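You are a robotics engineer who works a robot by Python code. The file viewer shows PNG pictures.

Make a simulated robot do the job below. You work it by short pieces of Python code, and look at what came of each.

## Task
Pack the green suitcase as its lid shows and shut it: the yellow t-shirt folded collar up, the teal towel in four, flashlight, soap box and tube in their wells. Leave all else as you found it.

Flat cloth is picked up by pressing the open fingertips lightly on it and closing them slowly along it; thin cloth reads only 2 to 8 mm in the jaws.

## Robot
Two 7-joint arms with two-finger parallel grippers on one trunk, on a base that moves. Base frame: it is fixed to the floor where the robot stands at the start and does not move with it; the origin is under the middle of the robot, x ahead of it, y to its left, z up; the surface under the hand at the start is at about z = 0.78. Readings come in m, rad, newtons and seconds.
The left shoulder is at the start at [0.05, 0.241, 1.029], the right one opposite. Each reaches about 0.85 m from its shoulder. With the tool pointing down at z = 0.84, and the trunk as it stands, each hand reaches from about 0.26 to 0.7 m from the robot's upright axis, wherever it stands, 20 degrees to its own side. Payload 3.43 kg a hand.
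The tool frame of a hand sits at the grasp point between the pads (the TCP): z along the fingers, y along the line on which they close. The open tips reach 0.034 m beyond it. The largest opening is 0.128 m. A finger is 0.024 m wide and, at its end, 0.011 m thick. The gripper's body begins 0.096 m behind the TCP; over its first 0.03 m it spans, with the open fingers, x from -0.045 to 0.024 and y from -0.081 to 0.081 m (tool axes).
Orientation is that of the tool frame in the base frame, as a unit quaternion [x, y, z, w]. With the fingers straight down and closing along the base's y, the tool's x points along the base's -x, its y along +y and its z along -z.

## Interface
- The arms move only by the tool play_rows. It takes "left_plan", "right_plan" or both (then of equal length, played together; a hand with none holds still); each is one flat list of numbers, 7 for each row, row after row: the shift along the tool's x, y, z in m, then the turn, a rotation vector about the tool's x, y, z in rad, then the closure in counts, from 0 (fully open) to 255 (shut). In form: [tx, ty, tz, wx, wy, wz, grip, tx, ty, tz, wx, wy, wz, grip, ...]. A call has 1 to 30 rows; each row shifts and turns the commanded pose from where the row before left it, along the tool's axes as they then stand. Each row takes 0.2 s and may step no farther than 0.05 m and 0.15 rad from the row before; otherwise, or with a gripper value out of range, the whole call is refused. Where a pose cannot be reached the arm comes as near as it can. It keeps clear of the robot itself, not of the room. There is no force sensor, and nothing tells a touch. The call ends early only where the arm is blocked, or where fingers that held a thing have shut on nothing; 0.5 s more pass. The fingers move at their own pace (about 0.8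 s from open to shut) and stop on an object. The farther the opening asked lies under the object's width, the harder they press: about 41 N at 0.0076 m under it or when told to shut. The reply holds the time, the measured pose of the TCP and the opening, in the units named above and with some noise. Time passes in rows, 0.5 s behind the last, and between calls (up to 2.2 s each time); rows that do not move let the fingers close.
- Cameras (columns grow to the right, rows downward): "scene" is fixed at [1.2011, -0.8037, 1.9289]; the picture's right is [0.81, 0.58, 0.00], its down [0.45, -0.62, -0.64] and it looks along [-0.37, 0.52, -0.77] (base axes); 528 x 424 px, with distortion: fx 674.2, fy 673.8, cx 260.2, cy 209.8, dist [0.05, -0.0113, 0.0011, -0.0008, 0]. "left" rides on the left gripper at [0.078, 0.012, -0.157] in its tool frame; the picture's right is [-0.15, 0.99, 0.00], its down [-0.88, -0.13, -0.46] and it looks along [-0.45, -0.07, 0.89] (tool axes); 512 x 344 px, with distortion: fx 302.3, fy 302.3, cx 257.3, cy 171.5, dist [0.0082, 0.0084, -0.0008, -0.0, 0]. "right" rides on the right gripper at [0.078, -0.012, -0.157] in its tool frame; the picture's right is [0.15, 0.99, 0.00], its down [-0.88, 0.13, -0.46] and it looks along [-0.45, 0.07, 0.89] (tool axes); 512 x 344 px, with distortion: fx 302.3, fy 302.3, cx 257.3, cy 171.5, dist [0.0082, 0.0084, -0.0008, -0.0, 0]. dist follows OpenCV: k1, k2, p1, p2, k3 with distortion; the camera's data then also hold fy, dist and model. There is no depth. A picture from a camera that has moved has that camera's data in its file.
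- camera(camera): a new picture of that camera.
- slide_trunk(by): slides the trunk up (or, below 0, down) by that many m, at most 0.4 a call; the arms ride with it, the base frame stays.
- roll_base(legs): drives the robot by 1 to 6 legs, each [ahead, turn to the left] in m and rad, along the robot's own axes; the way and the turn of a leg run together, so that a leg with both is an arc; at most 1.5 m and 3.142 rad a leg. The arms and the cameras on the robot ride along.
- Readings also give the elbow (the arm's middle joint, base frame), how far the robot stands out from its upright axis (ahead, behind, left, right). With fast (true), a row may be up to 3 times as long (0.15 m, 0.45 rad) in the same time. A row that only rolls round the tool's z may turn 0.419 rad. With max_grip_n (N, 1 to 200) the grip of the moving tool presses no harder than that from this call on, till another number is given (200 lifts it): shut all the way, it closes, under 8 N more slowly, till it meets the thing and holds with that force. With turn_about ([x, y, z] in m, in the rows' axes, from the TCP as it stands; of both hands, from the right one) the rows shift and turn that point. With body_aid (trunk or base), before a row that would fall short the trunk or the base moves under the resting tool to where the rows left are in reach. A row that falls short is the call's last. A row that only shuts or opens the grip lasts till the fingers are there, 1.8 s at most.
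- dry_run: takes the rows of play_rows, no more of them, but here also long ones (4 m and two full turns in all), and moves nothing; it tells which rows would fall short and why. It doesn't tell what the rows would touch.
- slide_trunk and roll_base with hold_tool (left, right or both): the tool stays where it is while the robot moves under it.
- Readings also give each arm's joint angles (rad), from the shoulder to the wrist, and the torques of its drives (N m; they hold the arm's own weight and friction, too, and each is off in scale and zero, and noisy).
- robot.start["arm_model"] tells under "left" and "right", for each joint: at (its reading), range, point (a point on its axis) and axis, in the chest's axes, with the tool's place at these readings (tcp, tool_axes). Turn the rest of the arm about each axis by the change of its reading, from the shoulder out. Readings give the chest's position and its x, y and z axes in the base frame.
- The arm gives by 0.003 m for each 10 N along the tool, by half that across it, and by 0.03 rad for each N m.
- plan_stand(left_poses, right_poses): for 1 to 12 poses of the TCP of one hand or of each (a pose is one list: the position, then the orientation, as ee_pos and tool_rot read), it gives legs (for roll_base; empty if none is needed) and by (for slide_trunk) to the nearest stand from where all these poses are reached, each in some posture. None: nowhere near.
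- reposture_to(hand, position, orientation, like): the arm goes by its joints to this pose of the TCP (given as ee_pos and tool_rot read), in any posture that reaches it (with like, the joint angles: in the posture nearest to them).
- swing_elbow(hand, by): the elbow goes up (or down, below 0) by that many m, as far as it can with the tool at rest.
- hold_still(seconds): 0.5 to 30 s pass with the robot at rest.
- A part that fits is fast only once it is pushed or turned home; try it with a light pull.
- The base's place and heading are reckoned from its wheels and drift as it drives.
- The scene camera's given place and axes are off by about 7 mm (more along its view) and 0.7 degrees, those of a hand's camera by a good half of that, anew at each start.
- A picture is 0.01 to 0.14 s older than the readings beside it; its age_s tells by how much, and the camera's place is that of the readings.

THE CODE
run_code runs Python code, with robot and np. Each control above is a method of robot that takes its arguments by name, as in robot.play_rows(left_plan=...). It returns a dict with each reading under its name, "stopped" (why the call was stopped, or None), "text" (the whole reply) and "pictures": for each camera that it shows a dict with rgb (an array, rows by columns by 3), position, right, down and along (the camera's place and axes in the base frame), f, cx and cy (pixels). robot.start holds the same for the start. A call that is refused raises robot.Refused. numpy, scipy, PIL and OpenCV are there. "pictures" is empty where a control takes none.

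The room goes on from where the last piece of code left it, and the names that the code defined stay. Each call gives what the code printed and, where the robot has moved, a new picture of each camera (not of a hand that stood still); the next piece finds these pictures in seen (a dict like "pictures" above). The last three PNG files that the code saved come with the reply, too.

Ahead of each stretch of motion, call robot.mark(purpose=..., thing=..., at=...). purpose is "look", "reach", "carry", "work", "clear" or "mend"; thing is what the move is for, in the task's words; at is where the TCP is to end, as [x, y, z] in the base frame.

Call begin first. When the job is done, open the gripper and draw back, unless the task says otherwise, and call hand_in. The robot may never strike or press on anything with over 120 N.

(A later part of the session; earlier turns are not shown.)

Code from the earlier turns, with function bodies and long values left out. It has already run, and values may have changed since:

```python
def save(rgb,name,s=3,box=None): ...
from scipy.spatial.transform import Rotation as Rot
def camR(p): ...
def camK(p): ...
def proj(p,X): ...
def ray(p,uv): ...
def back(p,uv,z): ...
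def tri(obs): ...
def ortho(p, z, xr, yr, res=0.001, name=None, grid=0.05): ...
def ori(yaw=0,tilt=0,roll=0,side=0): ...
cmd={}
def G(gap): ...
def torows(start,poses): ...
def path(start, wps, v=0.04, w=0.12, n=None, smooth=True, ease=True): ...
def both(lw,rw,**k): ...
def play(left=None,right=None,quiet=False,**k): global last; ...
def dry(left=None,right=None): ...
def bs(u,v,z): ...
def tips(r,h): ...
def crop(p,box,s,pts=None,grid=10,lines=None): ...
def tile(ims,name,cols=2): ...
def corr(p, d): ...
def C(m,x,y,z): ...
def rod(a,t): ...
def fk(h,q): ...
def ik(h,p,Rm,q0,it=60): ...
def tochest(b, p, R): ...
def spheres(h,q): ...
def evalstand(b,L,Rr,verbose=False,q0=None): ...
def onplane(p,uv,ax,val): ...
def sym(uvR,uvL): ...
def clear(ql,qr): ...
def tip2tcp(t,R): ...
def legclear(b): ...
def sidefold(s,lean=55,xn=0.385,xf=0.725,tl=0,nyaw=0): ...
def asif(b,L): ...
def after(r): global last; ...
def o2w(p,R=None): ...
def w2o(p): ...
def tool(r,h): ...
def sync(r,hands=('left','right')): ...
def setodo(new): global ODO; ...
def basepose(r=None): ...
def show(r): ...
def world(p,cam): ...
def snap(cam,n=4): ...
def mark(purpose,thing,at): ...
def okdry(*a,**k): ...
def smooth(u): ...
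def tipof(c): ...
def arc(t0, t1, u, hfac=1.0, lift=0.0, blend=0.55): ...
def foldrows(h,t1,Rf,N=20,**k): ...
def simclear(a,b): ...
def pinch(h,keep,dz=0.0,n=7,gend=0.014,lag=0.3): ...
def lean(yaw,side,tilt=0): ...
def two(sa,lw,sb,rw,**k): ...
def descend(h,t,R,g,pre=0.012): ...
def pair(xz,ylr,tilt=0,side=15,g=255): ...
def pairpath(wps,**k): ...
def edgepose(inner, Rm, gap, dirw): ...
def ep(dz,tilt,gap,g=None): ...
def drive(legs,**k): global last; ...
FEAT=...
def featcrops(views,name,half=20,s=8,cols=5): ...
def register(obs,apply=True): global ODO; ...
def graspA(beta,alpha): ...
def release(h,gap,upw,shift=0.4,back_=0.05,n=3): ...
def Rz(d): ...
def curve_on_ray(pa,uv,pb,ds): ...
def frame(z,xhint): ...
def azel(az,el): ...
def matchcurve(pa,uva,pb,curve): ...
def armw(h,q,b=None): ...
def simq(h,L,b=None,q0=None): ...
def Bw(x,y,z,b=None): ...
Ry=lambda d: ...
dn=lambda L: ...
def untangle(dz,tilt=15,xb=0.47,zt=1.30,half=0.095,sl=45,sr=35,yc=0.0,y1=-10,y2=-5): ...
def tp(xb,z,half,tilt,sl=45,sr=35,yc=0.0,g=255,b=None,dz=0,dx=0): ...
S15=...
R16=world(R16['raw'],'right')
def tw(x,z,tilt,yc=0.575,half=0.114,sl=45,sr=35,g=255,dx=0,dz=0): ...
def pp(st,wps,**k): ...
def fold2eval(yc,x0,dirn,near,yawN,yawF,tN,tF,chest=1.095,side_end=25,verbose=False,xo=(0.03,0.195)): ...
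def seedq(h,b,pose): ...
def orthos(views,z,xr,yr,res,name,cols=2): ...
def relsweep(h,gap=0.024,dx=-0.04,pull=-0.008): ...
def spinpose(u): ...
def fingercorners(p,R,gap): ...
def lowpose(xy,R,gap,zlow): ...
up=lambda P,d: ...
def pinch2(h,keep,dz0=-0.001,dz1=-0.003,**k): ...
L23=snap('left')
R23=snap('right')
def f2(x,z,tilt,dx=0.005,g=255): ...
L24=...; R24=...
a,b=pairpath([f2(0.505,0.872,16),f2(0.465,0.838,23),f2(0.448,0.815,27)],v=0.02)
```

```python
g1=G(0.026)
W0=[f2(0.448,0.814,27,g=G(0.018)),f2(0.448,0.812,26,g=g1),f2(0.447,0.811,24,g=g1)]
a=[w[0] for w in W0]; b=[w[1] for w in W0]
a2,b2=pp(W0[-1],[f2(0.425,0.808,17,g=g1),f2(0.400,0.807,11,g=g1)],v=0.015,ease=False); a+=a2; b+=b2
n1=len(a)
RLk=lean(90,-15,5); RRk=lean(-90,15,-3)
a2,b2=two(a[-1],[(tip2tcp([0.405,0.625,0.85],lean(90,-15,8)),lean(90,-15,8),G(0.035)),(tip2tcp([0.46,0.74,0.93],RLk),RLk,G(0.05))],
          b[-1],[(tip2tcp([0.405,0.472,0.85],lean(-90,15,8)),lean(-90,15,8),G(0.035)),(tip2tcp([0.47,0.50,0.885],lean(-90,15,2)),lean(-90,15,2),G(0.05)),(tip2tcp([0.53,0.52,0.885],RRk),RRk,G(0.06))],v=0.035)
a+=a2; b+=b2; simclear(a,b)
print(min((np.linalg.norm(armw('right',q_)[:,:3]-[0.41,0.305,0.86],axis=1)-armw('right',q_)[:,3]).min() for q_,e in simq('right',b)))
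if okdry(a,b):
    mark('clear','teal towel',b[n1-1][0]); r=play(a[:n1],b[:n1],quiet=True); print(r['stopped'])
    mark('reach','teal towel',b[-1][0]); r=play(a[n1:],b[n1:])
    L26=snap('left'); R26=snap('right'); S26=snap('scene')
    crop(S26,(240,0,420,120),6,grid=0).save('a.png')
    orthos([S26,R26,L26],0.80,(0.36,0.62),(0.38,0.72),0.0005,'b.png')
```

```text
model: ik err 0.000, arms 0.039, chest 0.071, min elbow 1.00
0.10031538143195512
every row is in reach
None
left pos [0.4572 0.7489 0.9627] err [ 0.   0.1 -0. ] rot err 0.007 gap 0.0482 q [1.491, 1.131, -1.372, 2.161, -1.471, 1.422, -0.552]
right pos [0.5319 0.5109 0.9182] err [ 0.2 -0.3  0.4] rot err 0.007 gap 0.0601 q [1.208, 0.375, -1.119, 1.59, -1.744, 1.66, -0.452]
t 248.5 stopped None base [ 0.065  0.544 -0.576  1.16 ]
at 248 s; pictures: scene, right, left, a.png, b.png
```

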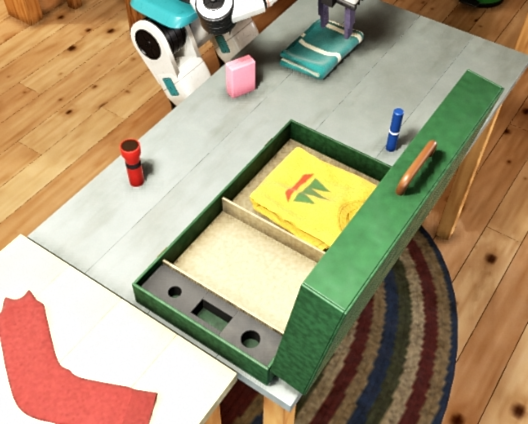

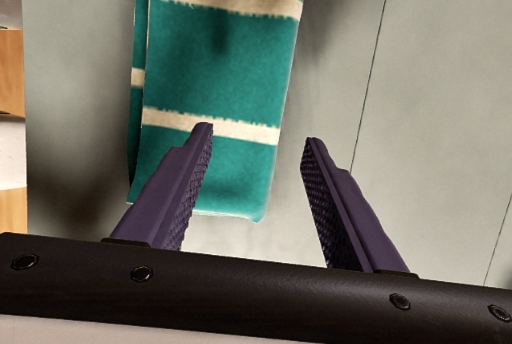

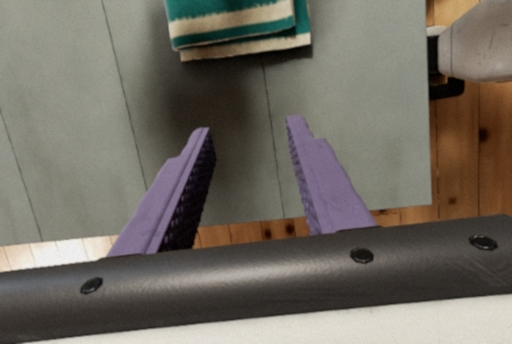

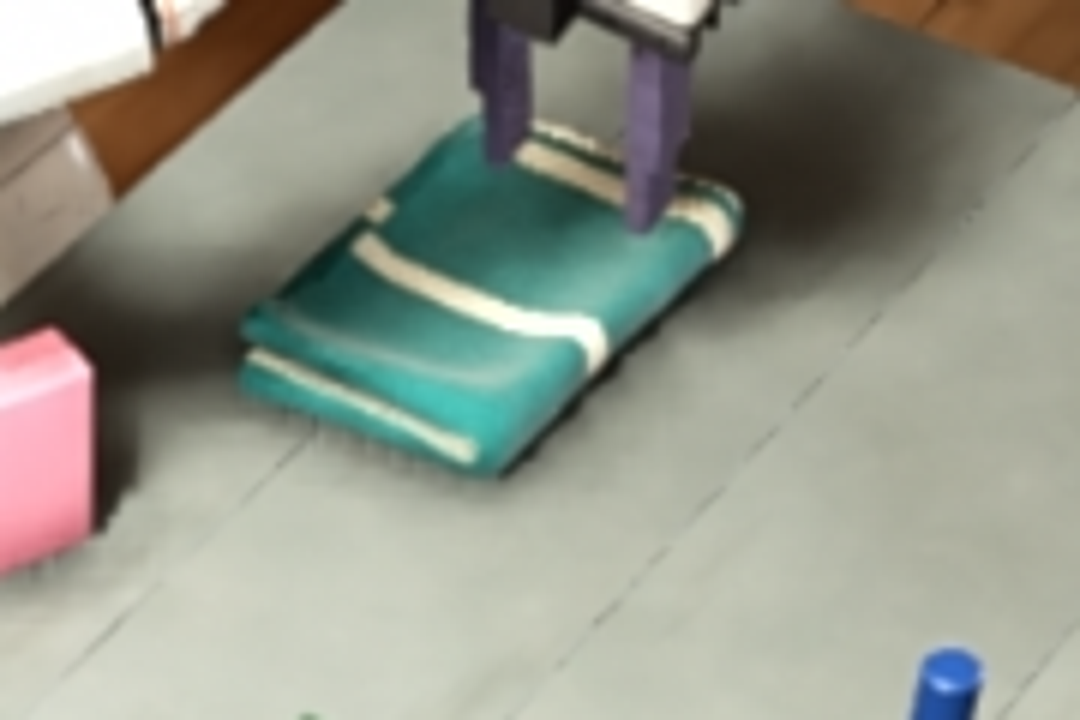

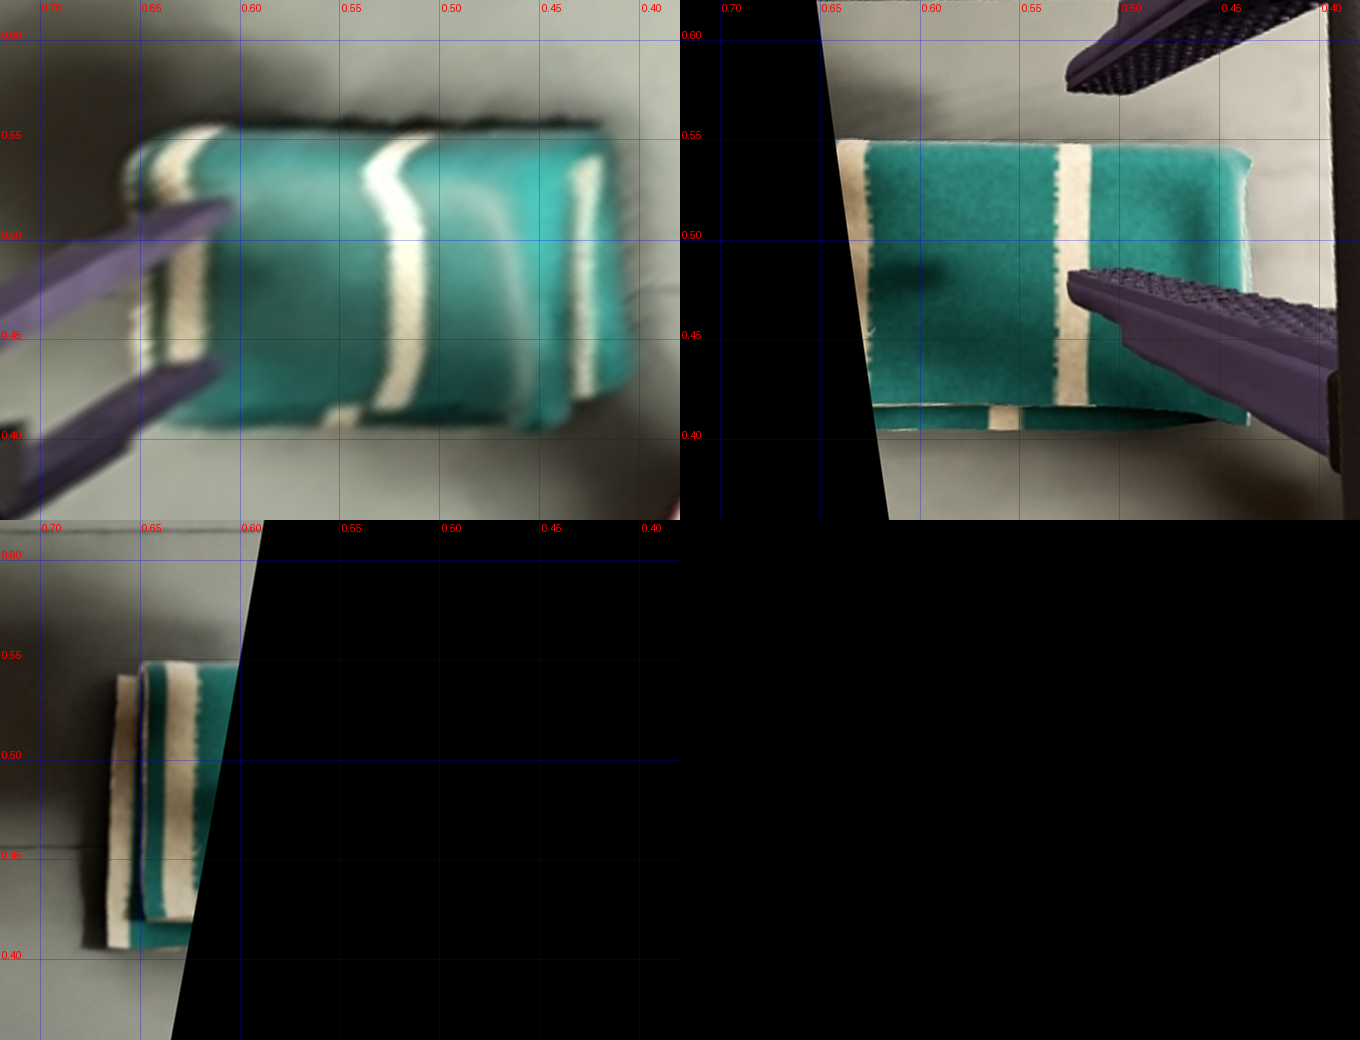

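```python
tile([crop(R16,(0,40,140,240),4,grid=10),crop(S15,(0,40,140,220),4,grid=10)],'a.png')
b16=(0.065,0.544,-0.576)
for z in (0.0,0.1,0.2):
    print(z,(Rz(0.576).apply(back(R16,[(113,115),(100,137),(62,128),(98,200),(95,210),(50,207)],z)-[0.065,0.544,0])).round(3).tolist())
print([k for k in robot.start.keys()])
```

```text
0.0 [[0.042, 0.229, 0.0], [0.006, 0.112, 0.0], [-0.157, 0.123, 0.0], [0.052, -0.182, 0.0], [0.048, -0.229, 0.0], [-0.133, -0.239, 0.0]]
0.1 [[0.065, 0.204, 0.1], [0.031, 0.094, 0.1], [-0.121, 0.105, 0.1], [0.074, -0.181, 0.1], [0.071, -0.224, 0.1], [-0.099, -0.234, 0.1]]
0.2 [[0.088, 0.179, 0.2], [0.057, 0.077, 0.2], [-0.085, 0.087, 0.2], [0.097, -0.179, 0.2], [0.093, -0.22, 0.2], [-0.064, -0.228, 0.2]]
['stopped', 'text', 'time', 'left_ee_pos', 'left_tool_rot', 'left_finger_gap', 'left_joint angles', 'left_joint torques', 'left_elbow', 'right_ee_pos', 'right_tool_rot', 'right_finger_gap', 'right_joint angles', 'right_joint torques', 'right_elbow', 'trunk travel left (down, up)', 'robot x, y, heading', 'stands out', 'chest position', 'chest axes', 'pictures', 'arm_model']
at 248 s; pictures: a.png
```

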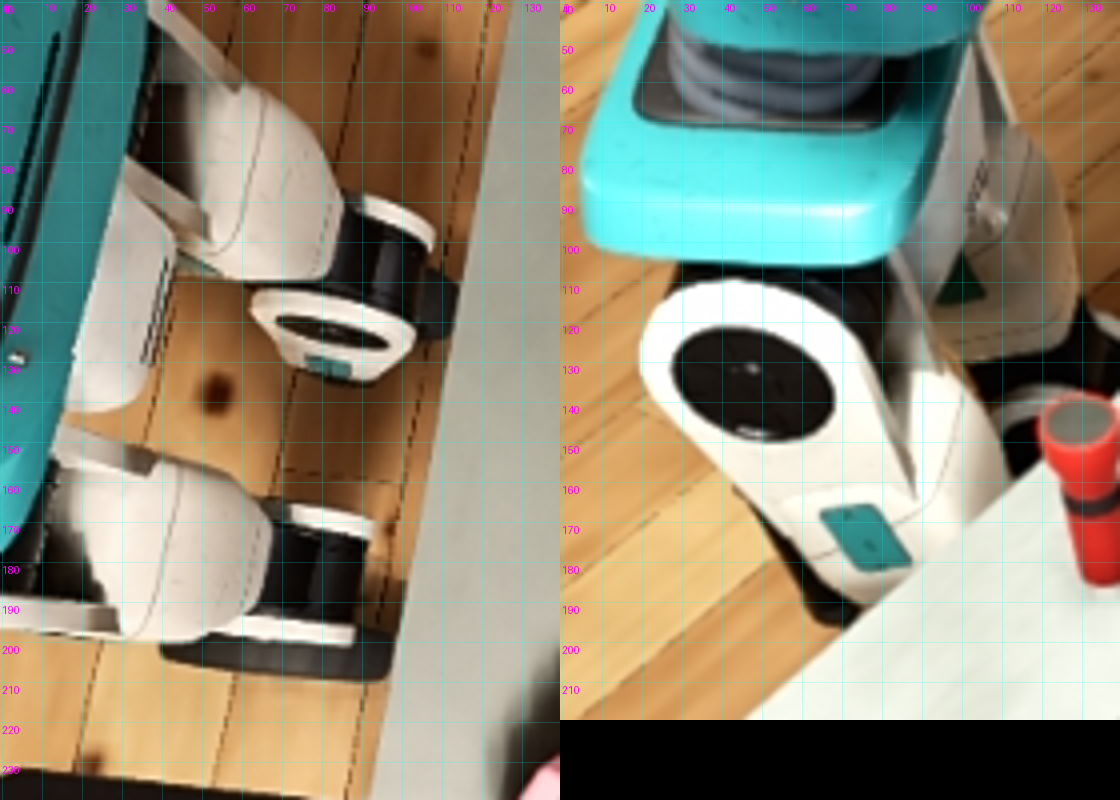

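```python
def bestik(h,b,pose,seeds=None):
    out=[]
    for base in ([2.1,0.5,-1.66,1.65,-1.09,1.69],[1.3,0.3,-1.4,1.0,-1.6,1.0],[1.5,0.6,-1.5,1.5,-0.5,0.8]):
        for j7 in (-2,0,2):
            pc,Rc_=tochest(b,*pose[:2]); qq,e=ik(h,pc,Rc_.as_matrix(),np.r_[base,j7],it=100); out.append((round(e,3),-qq[3] if e<1e-3 else 0,qq))
    out.sort(key=lambda t:t[0]); return out[0][0],out[0][2]
def grip(az,tilt,up=True):
    # fingers point toward azimuth az, tilt deg from straight down; jaws level; camera on the upper side (up) or the lower
    z=azel(az,tilt-90); return frame(z,(1 if up else -1)*np.array([np.cos(np.radians(az)),np.sin(np.radians(az)),0.5]))
T={
 'tow0':('right',(tip2tcp([0.758,-0.115,0.93],grip(0,15)),grip(0,15))),
 'tow1':('right',(tip2tcp([0.758,-0.215,0.805],Rot.from_euler('x',30,degrees=True)*grip(0,15)),Rot.from_euler('x',30,degrees=True)*grip(0,15))),
 'flpick':('right',([0.387,-0.1125,0.885],grip(75,35))),
 'flput':('right',([0.85,-0.311,0.93],grip(0,35))),
 'sopick':('left',([0.396,0.277,0.875],grip(246,45))),
 'soput':('left',([0.7595,-0.3124,0.92],grip(0,45))),
 'tupick':('left',([0.813,0.315,0.885],grip(15,45))),
 'tuput':('left',([0.67,-0.3135,0.93],grip(-35,45))),
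 'lid':('left',([0.985,-0.06,1.19],grip(-8,90))),
}
for b in [(0.13,-0.10,0,1.16),(0.13,-0.17,0,1.16),(0.13,-0.22,0,1.16),(0.13,-0.17,0,1.08),(0.10,-0.12,-10,1.16)]:
    print(b,{k:(lambda e:(float(e[0]),float(e[1][3].round(2))))(bestik(h,b,P)) for k,(h,P) in T.items()})
```

```text
(0.13, -0.1, 0, 1.16) {'tow0': (0.0, 0.98), 'tow1': (0.0, 1.21), 'flpick': (0.023, 2.46), 'flput': (0.0, 1.13), 'sopick': (0.0, 1.75), 'soput': (0.071, 0.79), 'tupick': (0.0, 1.35), 'tuput': (0.0, 1.31), 'lid': (0.0, 0.58)}
(0.13, -0.17, 0, 1.16) {'tow0': (0.0, 0.67), 'tow1': (0.0, 1.18), 'flpick': (0.0, 2.42), 'flput': (0.0, 1.07), 'sopick': (0.0, 1.51), 'soput': (0.0, 0.89), 'tupick': (0.0, 1.21), 'tuput': (0.0, 1.57), 'lid': (0.0, 0.77)}
(0.13, -0.22, 0, 1.16) {'tow0': (0.011, 0.49), 'tow1': (0.0, 1.13), 'flpick': (0.0, 2.29), 'flput': (0.0, 0.98), 'sopick': (0.0, 1.29), 'soput': (0.0, 1.14), 'tupick': (0.0, 1.07), 'tuput': (0.0, 1.71), 'lid': (0.0, 0.83)}
(0.13, -0.17, 0, 1.08) {'tow0': (0.0, 0.54), 'tow1': (0.0, 1.27), 'flpick': (0.0, 2.46), 'flput': (0.0, 1.07), 'sopick': (0.0, 1.58), 'soput': (0.0, 0.93), 'tupick': (0.0, 1.28), 'tuput': (0.0, 1.59), 'lid': (0.0, 0.66)}
(0.1, -0.12, -10, 1.16) {'tow0': (0.024, 0.45), 'tow1': (0.0, 0.59), 'flpick': (0.0, 2.3), 'flput': (0.0, 0.22), 'sopick': (0.0, 1.68), 'soput': (0.0, 0.7), 'tupick': (0.0, 1.35), 'tuput': (0.0, 1.48), 'lid': (0.0, 0.8)}
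at 248 s; pictures: none, as the robot has not moved
```

```python
gp=0.052; RRp=lean(-90,15,-12)
PR=lowpose((0.5305,0.543),RRp,gp,0.7815); print(fingercorners(*PR[:2],gp).round(4))
b=path('right',[up(PR,0.045),up(PR,0.008)],v=0.025)+[up(PR,0.002),PR]
simclear(None,b)
if okdry(None,b):
    mark('reach','teal towel',b[-1][0]); r=play(None,b)
    R27=snap('right'); S27=snap('scene')
    tile([crop(R27,(150,40,380,230),3.3,grid=0),crop(S27,(260,0,400,110),5.5,grid=0)],'a.png')
```

```text
[[0.5044 0.5314 0.7946]
 [0.5057 0.5546 0.8007]
 [0.4937 0.5314 0.7969]
 [0.495  0.5546 0.803 ]
 [0.5553 0.5314 0.7838]
 [0.5566 0.5546 0.7899]
 [0.566  0.5314 0.7815]
 [0.5673 0.5546 0.7876]]
model: ik err 0.000, arms 0.145, chest 0.171, min elbow 1.00
every row is in reach
left pos [0.4572 0.7488 0.9627] err [ 0. -0. -0.] rot err 0.006 gap 0.0482 q [1.489, 1.129, -1.37, 2.154, -1.464, 1.422, -0.555]
right pos [0.5371 0.5344 0.8245] err [-0.2  0.2  0.1] rot err 0.003 gap 0.0518 q [1.11, 0.241, -1.203, 1.276, -1.749, 1.569, -0.606]
t 250.1 stopped None base [ 0.064  0.544 -0.576  1.16 ]
at 250 s; pictures: scene, right, a.png
```

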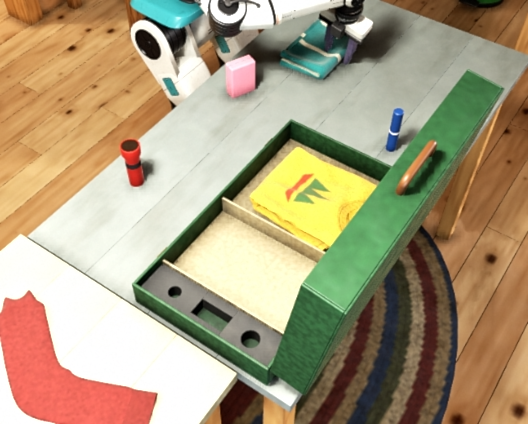

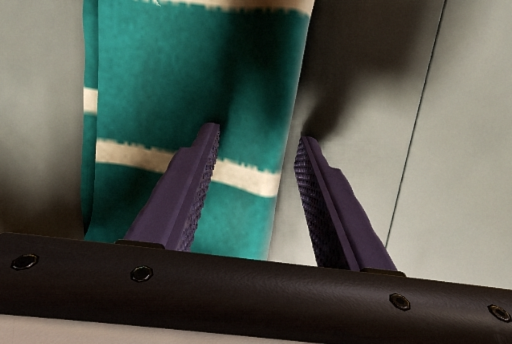

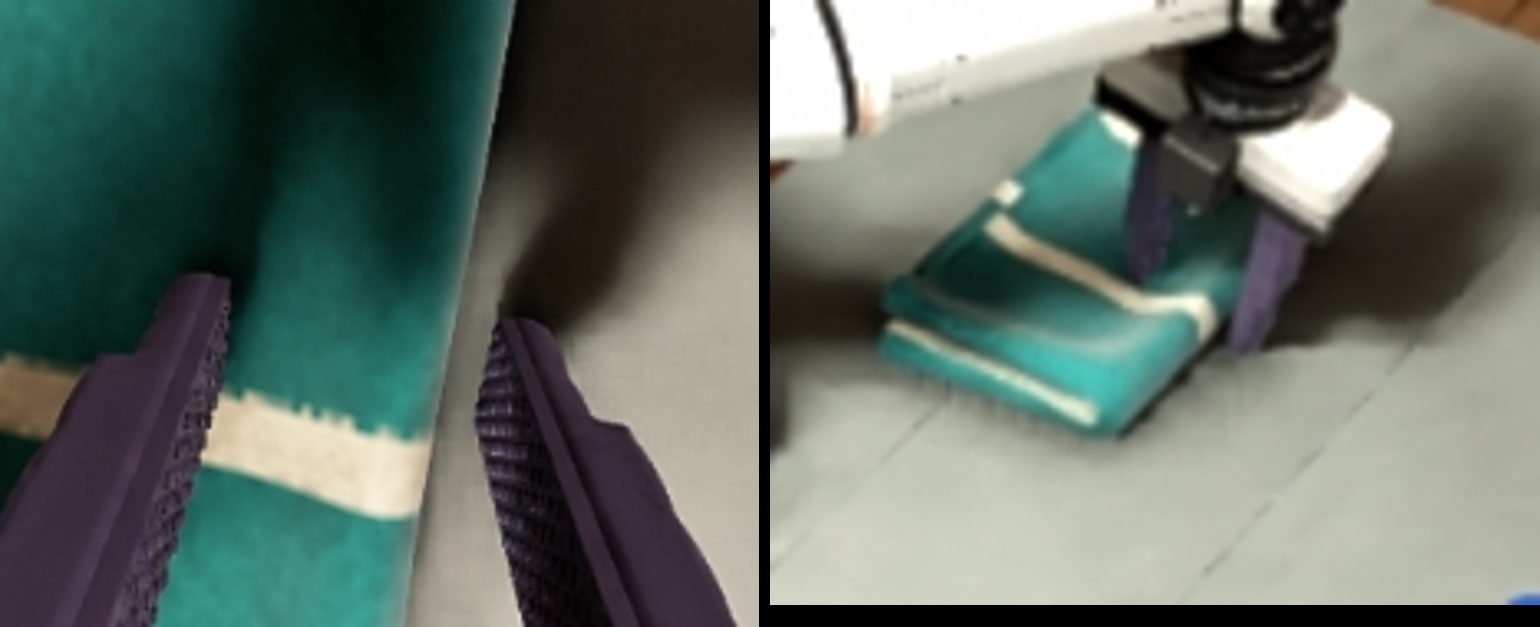

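```python
b=pinch2('right',[-0.8,0,0],dz0=-0.0007,dz1=-0.002,gend=0.018)
mark('reach','teal towel',b[-1][0]); r=play(None,b)
R28=snap('right'); S28=snap('scene')
tile([crop(R28,(150,40,380,230),3.3,grid=0),crop(S28,(260,0,400,110),5.5,grid=0)],'a.png')
```

```text
left pos [0.4571 0.7488 0.9627] err [-0.1 -0.  -0. ] rot err 0.006 gap 0.0482 q [1.489, 1.129, -1.372, 2.154, -1.464, 1.422, -0.555]
right pos [0.5192 0.5339 0.8256] err [ 0.7 -0.3  3.2] rot err 0.009 gap 0.0137 q [1.087, 0.279, -1.203, 1.372, -1.749, 1.567, -0.552]
t 252.5 stopped None base [ 0.064  0.544 -0.576  1.16 ]
at 253 s; pictures: scene, right, a.png
```

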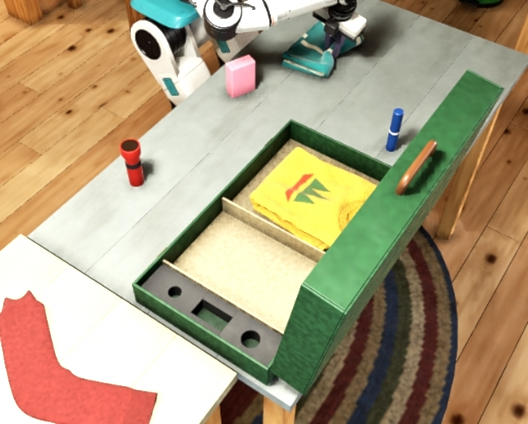

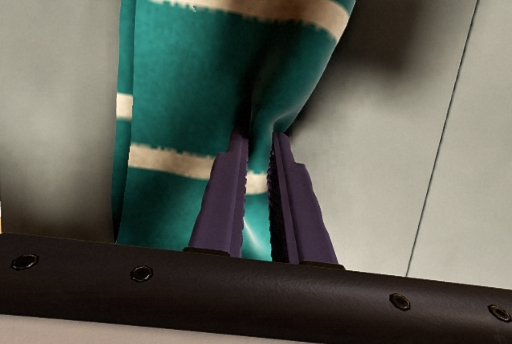

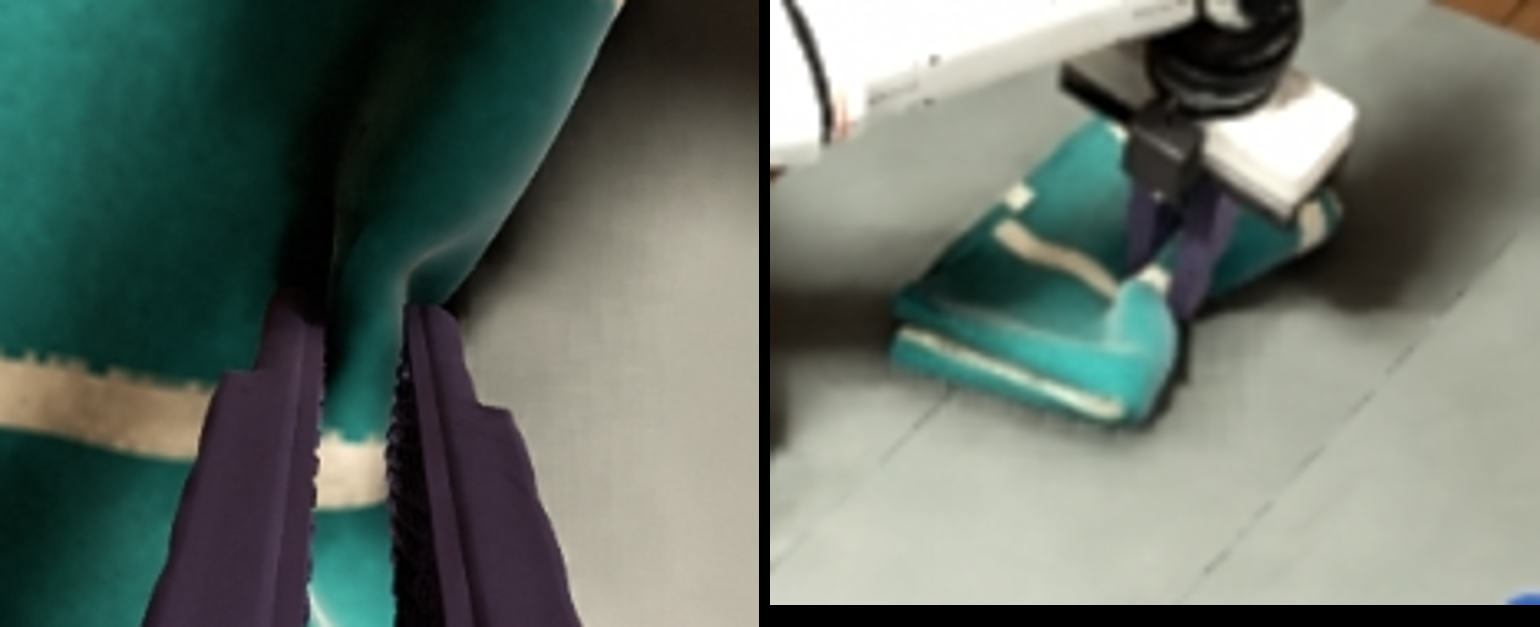

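```python
t0=tipof(cmd['right']); print(t0)
Rh=lean(-90,15,0)
W=[(tip2tcp([0.505,0.543,0.815],lean(-90,15,-10)),lean(-90,15,-10),255),(tip2tcp([0.475,0.543,0.875],lean(-90,15,-4)),lean(-90,15,-4),255),(tip2tcp([0.47,0.535,0.96],Rh),Rh,255)]
RLk=lean(85,-25,5)
a,b=both([(tip2tcp([0.44,0.79,0.99],RLk),RLk,G(0.055))],W,v=0.022)
simclear(a,b)
if okdry(a,b):
    mark('carry','teal towel',b[-1][0]); r=play(a,b)
    R29=snap('right'); S29=snap('scene'); L29=snap('left')
    crop(S29,(240,0,400,120),6,grid=0).save('a.png')
```

```text
[0.5117 0.543  0.7902]
model: ik err 0.000, arms 0.157, chest 0.172, min elbow 1.00
every row is in reach
left pos [0.4371 0.8042 1.0206] err [-0.2 -0.1 -0.1] rot err 0.002 gap 0.0544 q [1.513, 1.395, -1.244, 2.119, -1.175, 1.447, -0.92]
right pos [0.4698 0.5252 0.9927] err [-0.2 -1.  -0.1] rot err 0.006 gap 0.0126 q [1.335, 0.4, -1.1, 1.864, -1.632, 1.728, -0.171]
t 255.0 stopped None base [ 0.065  0.544 -0.576  1.16 ]
at 256 s; pictures: scene, right, left, a.png
```

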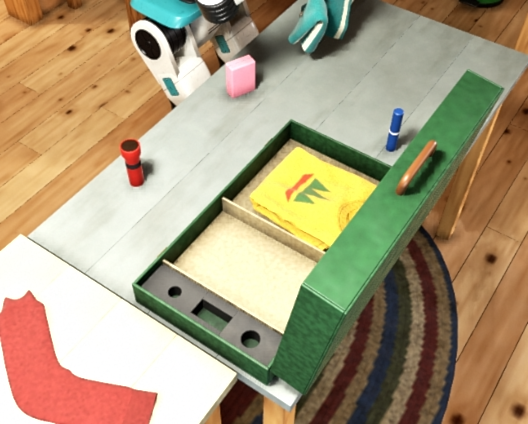

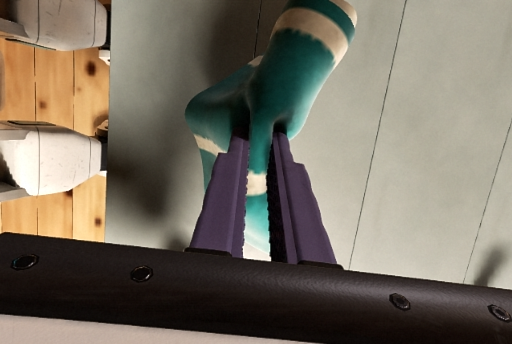

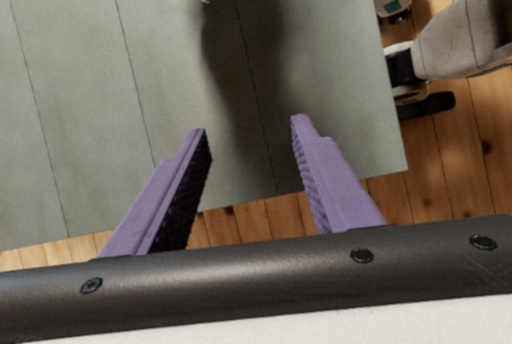

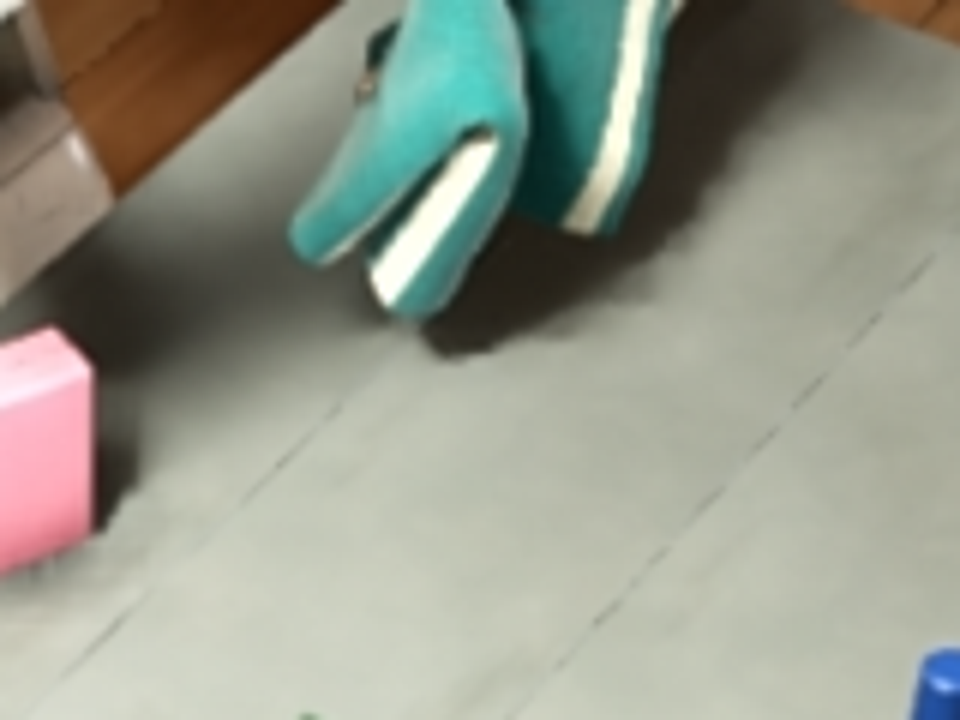

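```python
Rt=grip(0,15)
print((Rt.inv()*(Rz(-90)*Rh)).magnitude())
Rmid=Rz(-40)*Rh
b=path('right',[(tip2tcp([0.49,0.50,1.03],Rmid),Rmid,255),(tip2tcp([0.52,0.45,1.07],Rt),Rt,255)],w=0.11)
simclear(None,b)
if okdry(None,b):
    mark('carry','teal towel',[0.758,-0.215,0.84]); r=play(None,b)
    bp=basepose(); print(bp)
    r1=0.06; t1=np.radians(-90-bp[2]); x1=bp[0]-r1*(np.sin(np.radians(bp[2]))+1); y1=bp[1]+r1*np.cos(np.radians(bp[2]))
    r2=0.118-x1; fw=y1-(-0.17+r2)
    print(x1,y1,r2,fw)
    if not r['stopped']:
        r=drive([(r1*t1,t1),(fw,0),(r2*np.pi/2,np.pi/2)])
        R30=snap('right'); S30=snap('scene'); L30=snap('left')
```

```text
3.330669073875469e-16
model: ik err 0.000, arms 0.196, chest 0.174, min elbow 1.00
every row is in reach
left pos [0.4371 0.8041 1.0205] err [-0.2 -0.2 -0.2] rot err 0.002 gap 0.0544 q [1.513, 1.395, -1.244, 2.119, -1.176, 1.449, -0.918]
right pos [0.511  0.4494 1.1027] err [-0.2 -0.6 -0.1] rot err 0.006 gap 0.0115 q [1.892, 0.506, -1.391, 1.824, -1.466, 1.754, 1.332]
t 259.9 stopped None base [ 0.065  0.544 -0.576  1.159]
(np.float64(0.06456942718902947), np.float64(0.5437994461868446), np.float64(-0.5763518293323228), np.float64(1.1594))
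0.005172971234619461 0.6037964105649282 0.11282702876538053 0.6609693817995477
left pos [ 0.4901 -0.0629  1.0202] err [0. 0. 0.] rot err 0.000 gap 0.0544 q [1.51, 1.395, -1.243, 2.119, -1.176, 1.445, -0.92]
right pos [ 0.4283 -0.4204  1.1025] err [0. 0. 0.] rot err 0.000 gap 0.0108 q [1.89, 0.508, -1.389, 1.824, -1.466, 1.756, 1.332]
t 275.3 stopped stopped in leg 3: the robot was blocked (the scanner: something stands in the base's way); the commanded pose is now the measured one base [  0.048  -0.168 -21.948   1.159]
time: 275.3
left_ee_pos: [0.4624, -0.0513, 1.0202]
left_tool_rot: [-0.504, 0.835, -0.163, -0.148]
left_finger_gap: 0.0544
left_joint angles: [1.51, 1.395, -1.243, 2.119, -1.176, 1.445, -0.92]
left_joint torques: [7.58, 3.32, 5.35, -0.33, 0.13, -0.45, 0.05]
left_elbow: [0.338, 0.302, 1.161]
right_ee_pos: [0.3999, -0.4087, 1.1025]
right_tool_rot: [0.973, -0.189, 0.129, 0.022]
right_finger_gap: 0.0108
right_joint angles: [1.89, 0.508, -1.389, 1.824, -1.466, 1.756, 1.332]
right_joint torques: [12.59, 0.2, 6.64, -1.79, -0.21, -0.21, -0.2]
right_elbow: [0.172, -0.621, 1.251]
trunk travel left (down, up): [-0.331, 0.07]
robot x, y, heading: [0.0193, -0.1551, -0.385]
stands out: [0.5, 0.28, 0.61, 0.44]
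chest position: [0.02, -0.1556, 1.1594]
chest axes: [[0.9272, -0.3746, 0.0], [0.3746, 0.9272, 0.0], [0.0, 0.0, 1.0]]
stopped in leg 3: the robot was blocked (the scanner: something stands in the base's way); the commanded pose is now the measured one
at 276 s; pictures: scene, right, left
```

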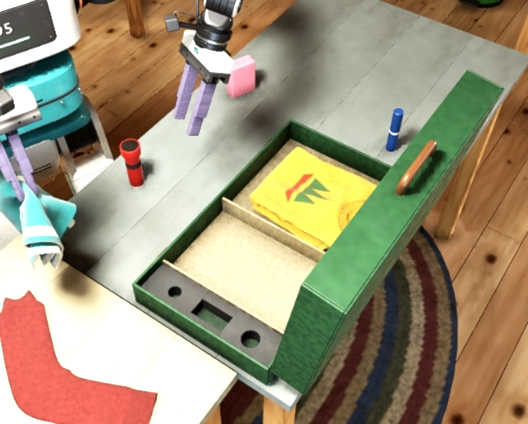

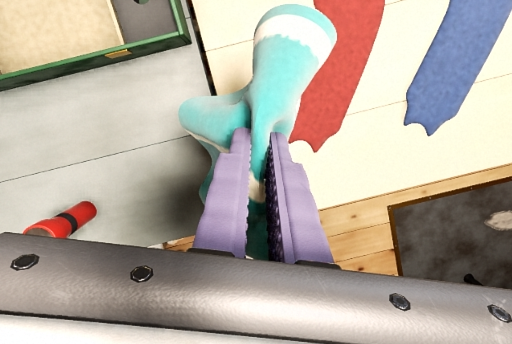

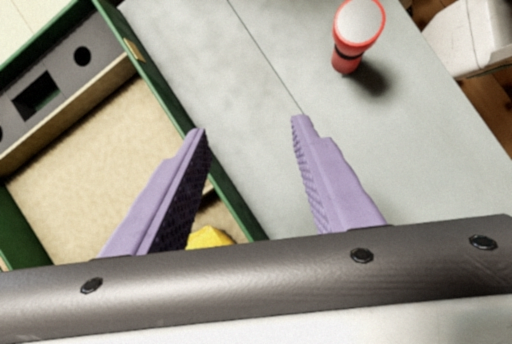

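```python
FEAT['wtube']=np.array([0.670,-0.3135,0.819]); FEAT['wflash']=np.array([0.850,-0.3113,0.819])
for p,ks in ((L30,['FRtop','d2front','d2back','wtube','ftop']),(R30,['FRtop','d2front','wtube','ftop'])):
    for k in ks: print(p['cam'],k,proj(p,FEAT[k]).round(1))
tile([crop(L30,(0,0,200,200),3.8,pts=np.array([FEAT[k] for k in ['FRtop','d2front','d2back','wtube']]),grid=10),crop(R30,(60,0,260,100),3.8,pts=np.array([FEAT[k] for k in ['FRtop','d2front','wtube']]),grid=10),crop(L30,(300,0,420,100),6,pts=FEAT['ftop'],grid=10),crop(R30,(0,170,120,260),6,pts=FEAT['ftop'],grid=10)],'a.png')
```

```text
left FRtop [[71.8  6.7]]
left d2front [[114.7  69.1]]
left d2back [[-39.9 198.3]]
left wtube [[69.1 74.5]]
left ftop [[338.8  48.6]]
right FRtop [[173.1  10.5]]
right d2front [[113.3  26.3]]
right wtube [[129.8 -30. ]]
right ftop [[ 28.5 223.2]]
at 276 s; pictures: a.png
```

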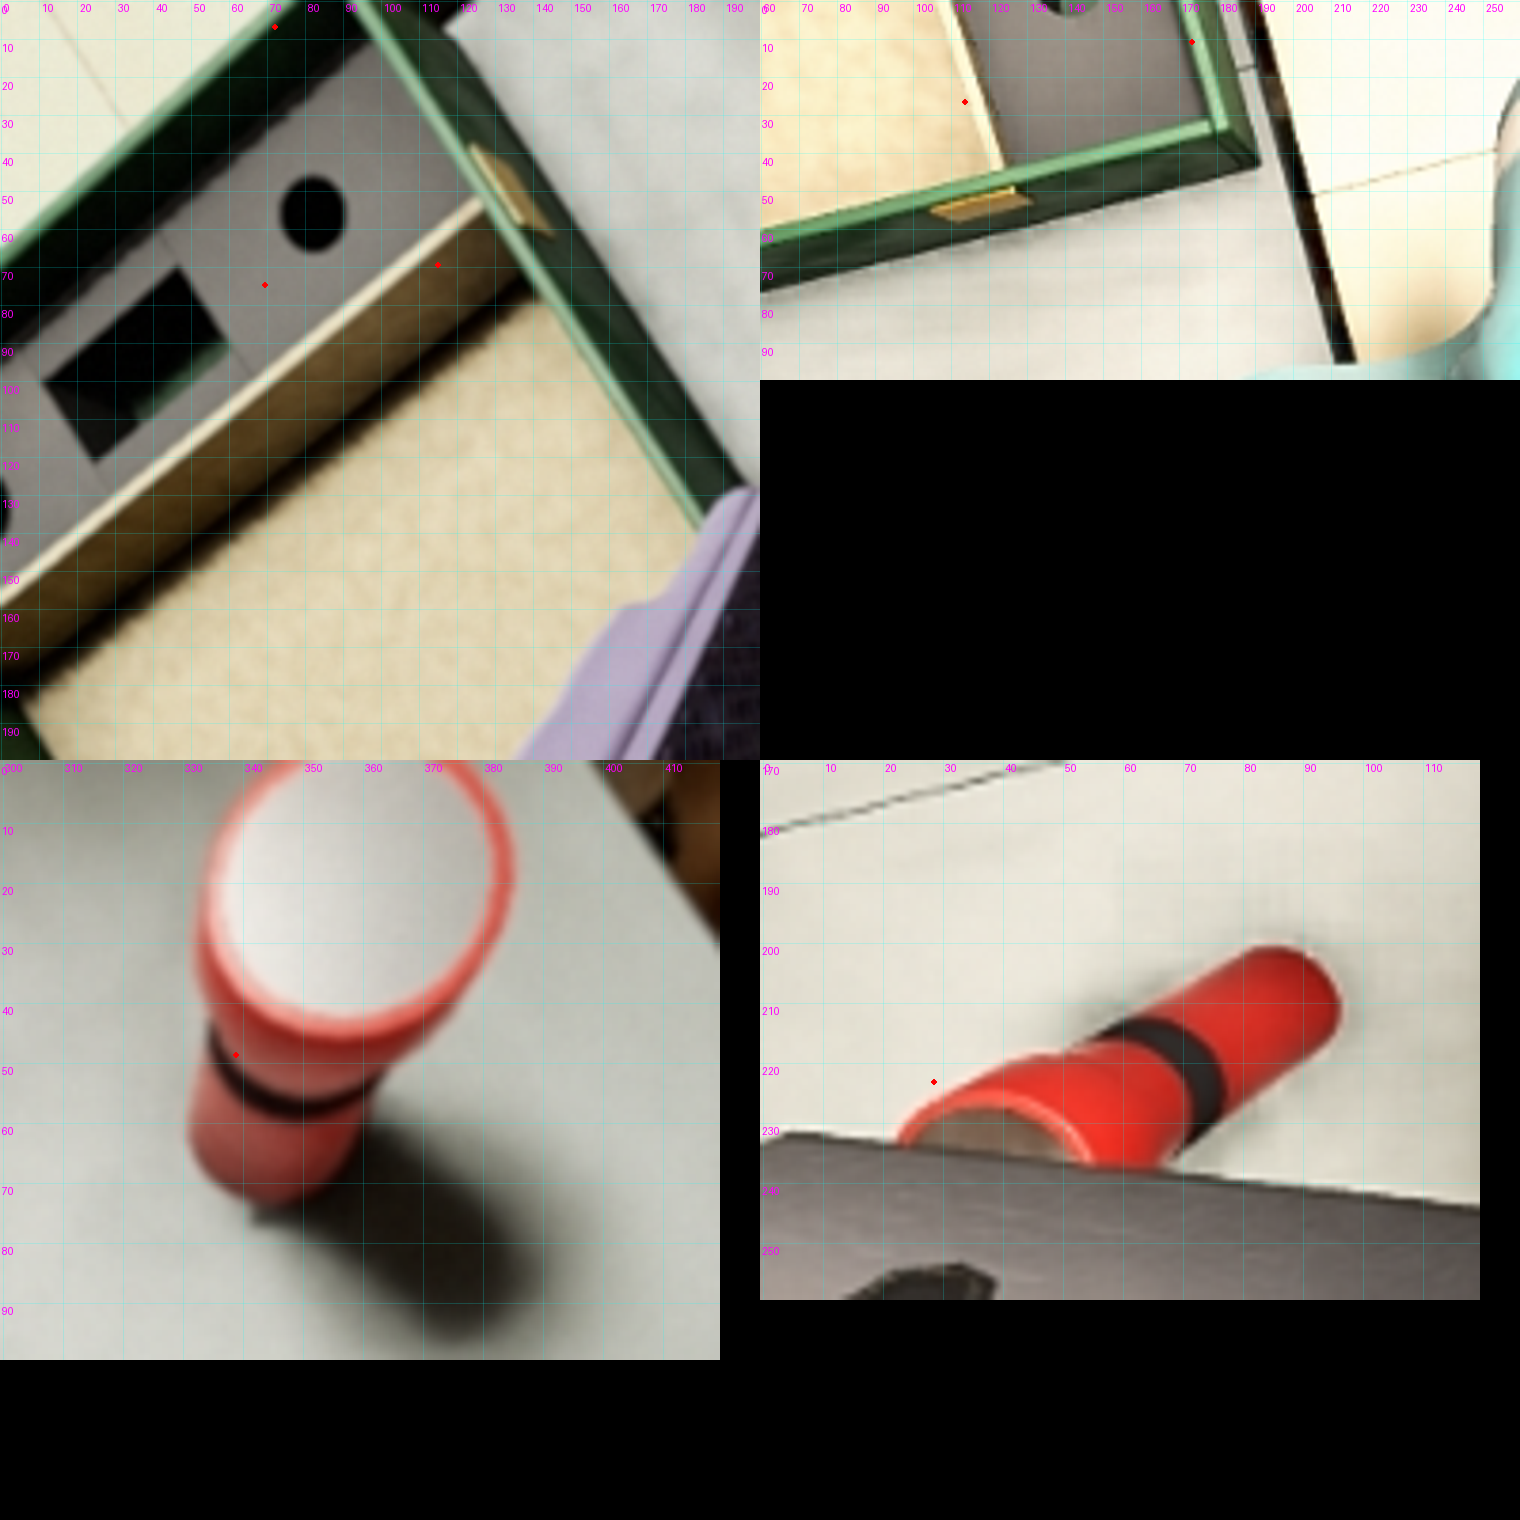

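```python
register([(L30,'wtube',(82,56)),(L30,'d2front',(126,50.5)),(L30,'ftop',(358.5,18.5)),(R30,'FRtop',(182.5,34)),(R30,'d2front',(123,44)),(R30,'FRbot',(191,43))])
L30=world(L30['raw'],'left'); R30=world(R30['raw'],'right')
bp=basepose(); print(np.hypot(bp[0]-0.33,bp[1]+0.30))
# side table corner and table corner
print(back(S30,[(20,235)],0.80), back(R30,[(165,246)],0.781))
crop(S30,(0,0,200,300),4,grid=20).save('a.png')
```

```text
odo [ 0.0575 -0.0001 -0.0075] res [-1.2  2.3  1.5  0.7  2.7  1.4  2.  -3.1  2.4  2.5  2.  -1.9]
base [  0.076  -0.156 -22.488   1.159]
0.2917380608387582
[[ 0.3078 -0.3835  0.8   ]] [[ 0.2954 -0.2152  0.781 ]]
at 276 s; pictures: a.png
```

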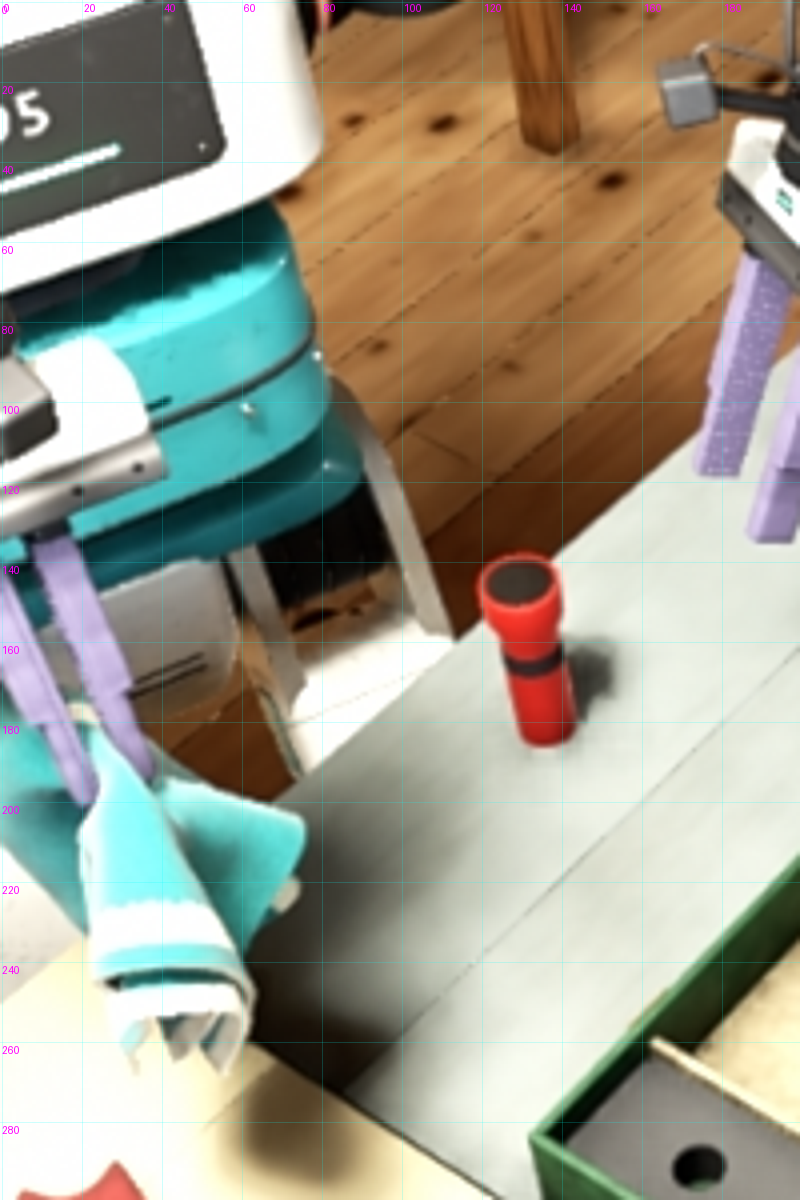

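```python
T['sopickR']=('right',([0.396,0.277,0.875],grip(66,45))); T['soputR']=('right',([0.7595,-0.3124,0.92],grip(0,45)))
T['lidR']=('right',([0.985,-0.09,1.19],grip(15,90)))
for hdg in (12,18,24,-15,-22):
    b=(bp[0],bp[1],hdg,1.16)
    print(hdg,{k:(lambda e:(float(e[0]),float(e[1][3].round(2))))(bestik(h,b,P)) for k,(h,P) in T.items() if (h=='right')==(hdg>0) or k=='sopick'})
```

```text
12 {'tow0': (0.0, 0.79), 'tow1': (0.0, 1.17), 'flpick': (0.002, 2.46), 'flput': (0.0, 1.07), 'sopick': (0.0, 1.18), 'sopickR': (0.087, 1.19), 'soputR': (0.0, 1.72), 'lidR': (0.015, 0.17)}
18 {'tow0': (0.0, 1.01), 'tow1': (0.0, 1.32), 'flpick': (0.023, 2.46), 'flput': (0.0, 1.23), 'sopick': (0.0, 1.04), 'sopickR': (0.004, 1.23), 'soputR': (0.0, 1.82), 'lidR': (0.0, 0.5)}
24 {'tow0': (0.0, 1.19), 'tow1': (0.0, 1.44), 'flpick': (0.043, 2.46), 'flput': (0.0, 1.37), 'sopick': (0.0, 0.86), 'sopickR': (0.0, 1.32), 'soputR': (0.0, 1.92), 'lidR': (0.0, 0.82)}
-15 {'sopick': (0.0, 1.5), 'soput': (0.0, 0.97), 'tupick': (0.0, 1.24), 'tuput': (0.0, 1.61), 'lid': (0.0, 0.85)}
-22 {'sopick': (0.0, 1.52), 'soput': (0.0, 1.18), 'tupick': (0.0, 1.34), 'tuput': (0.0, 1.75), 'lid': (0.0, 1.08)}
at 276 s; pictures: none, as the robot has not moved
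```

```python
mark('carry','teal towel',[0.758,-0.215,0.84])
r=drive([(0.0,np.radians(14-bp[2]))])
if not r['stopped']:
    Rt=grip(0.7,15)
    b=path('right',[(tip2tcp([0.66,-0.155,1.04],Rz(6)*Rt),Rz(6)*Rt,255),(tip2tcp([0.745,-0.155,0.995],Rt),Rt,255)],v=0.035)
    simclear(None,b)
    if okdry(None,b):
        r=play(None,b)
        R31=snap('right',2); S31=snap('scene',2); L31=snap('left',2)
        crop(S31,(130,120,400,380),4,grid=0).save('a.png')
```

```text
left pos [0.3668 0.1931 1.0202] err [0. 0. 0.] rot err 0.000 gap 0.0544 q [1.508, 1.396, -1.241, 2.121, -1.176, 1.445, -0.918]
right pos [ 0.5327 -0.1294  1.1023] err [0. 0. 0.] rot err 0.000 gap 0.0112 q [1.89, 0.508, -1.389, 1.824, -1.468, 1.756, 1.33]
t 278.1 stopped None base [ 0.076 -0.156 14.811  1.159]
model: ik err 0.000, arms 0.254, chest 0.185, min elbow 1.00
every row is in reach
left pos [0.3666 0.1935 1.0203] err [-0.2  0.4  0.1] rot err 0.000 gap 0.0544 q [1.51, 1.396, -1.241, 2.121, -1.176, 1.445, -0.918]
right pos [ 0.7357 -0.1545  1.0271] err [-0.5  0.6 -0.7] rot err 0.012 gap 0.0108 q [1.724, 0.374, -1.522, 1.089, -1.71, 1.576, 0.948]
t 281.2 stopped None base [ 0.076 -0.156 14.811  1.159]
at 283 s; pictures: scene, right, left, a.png
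```

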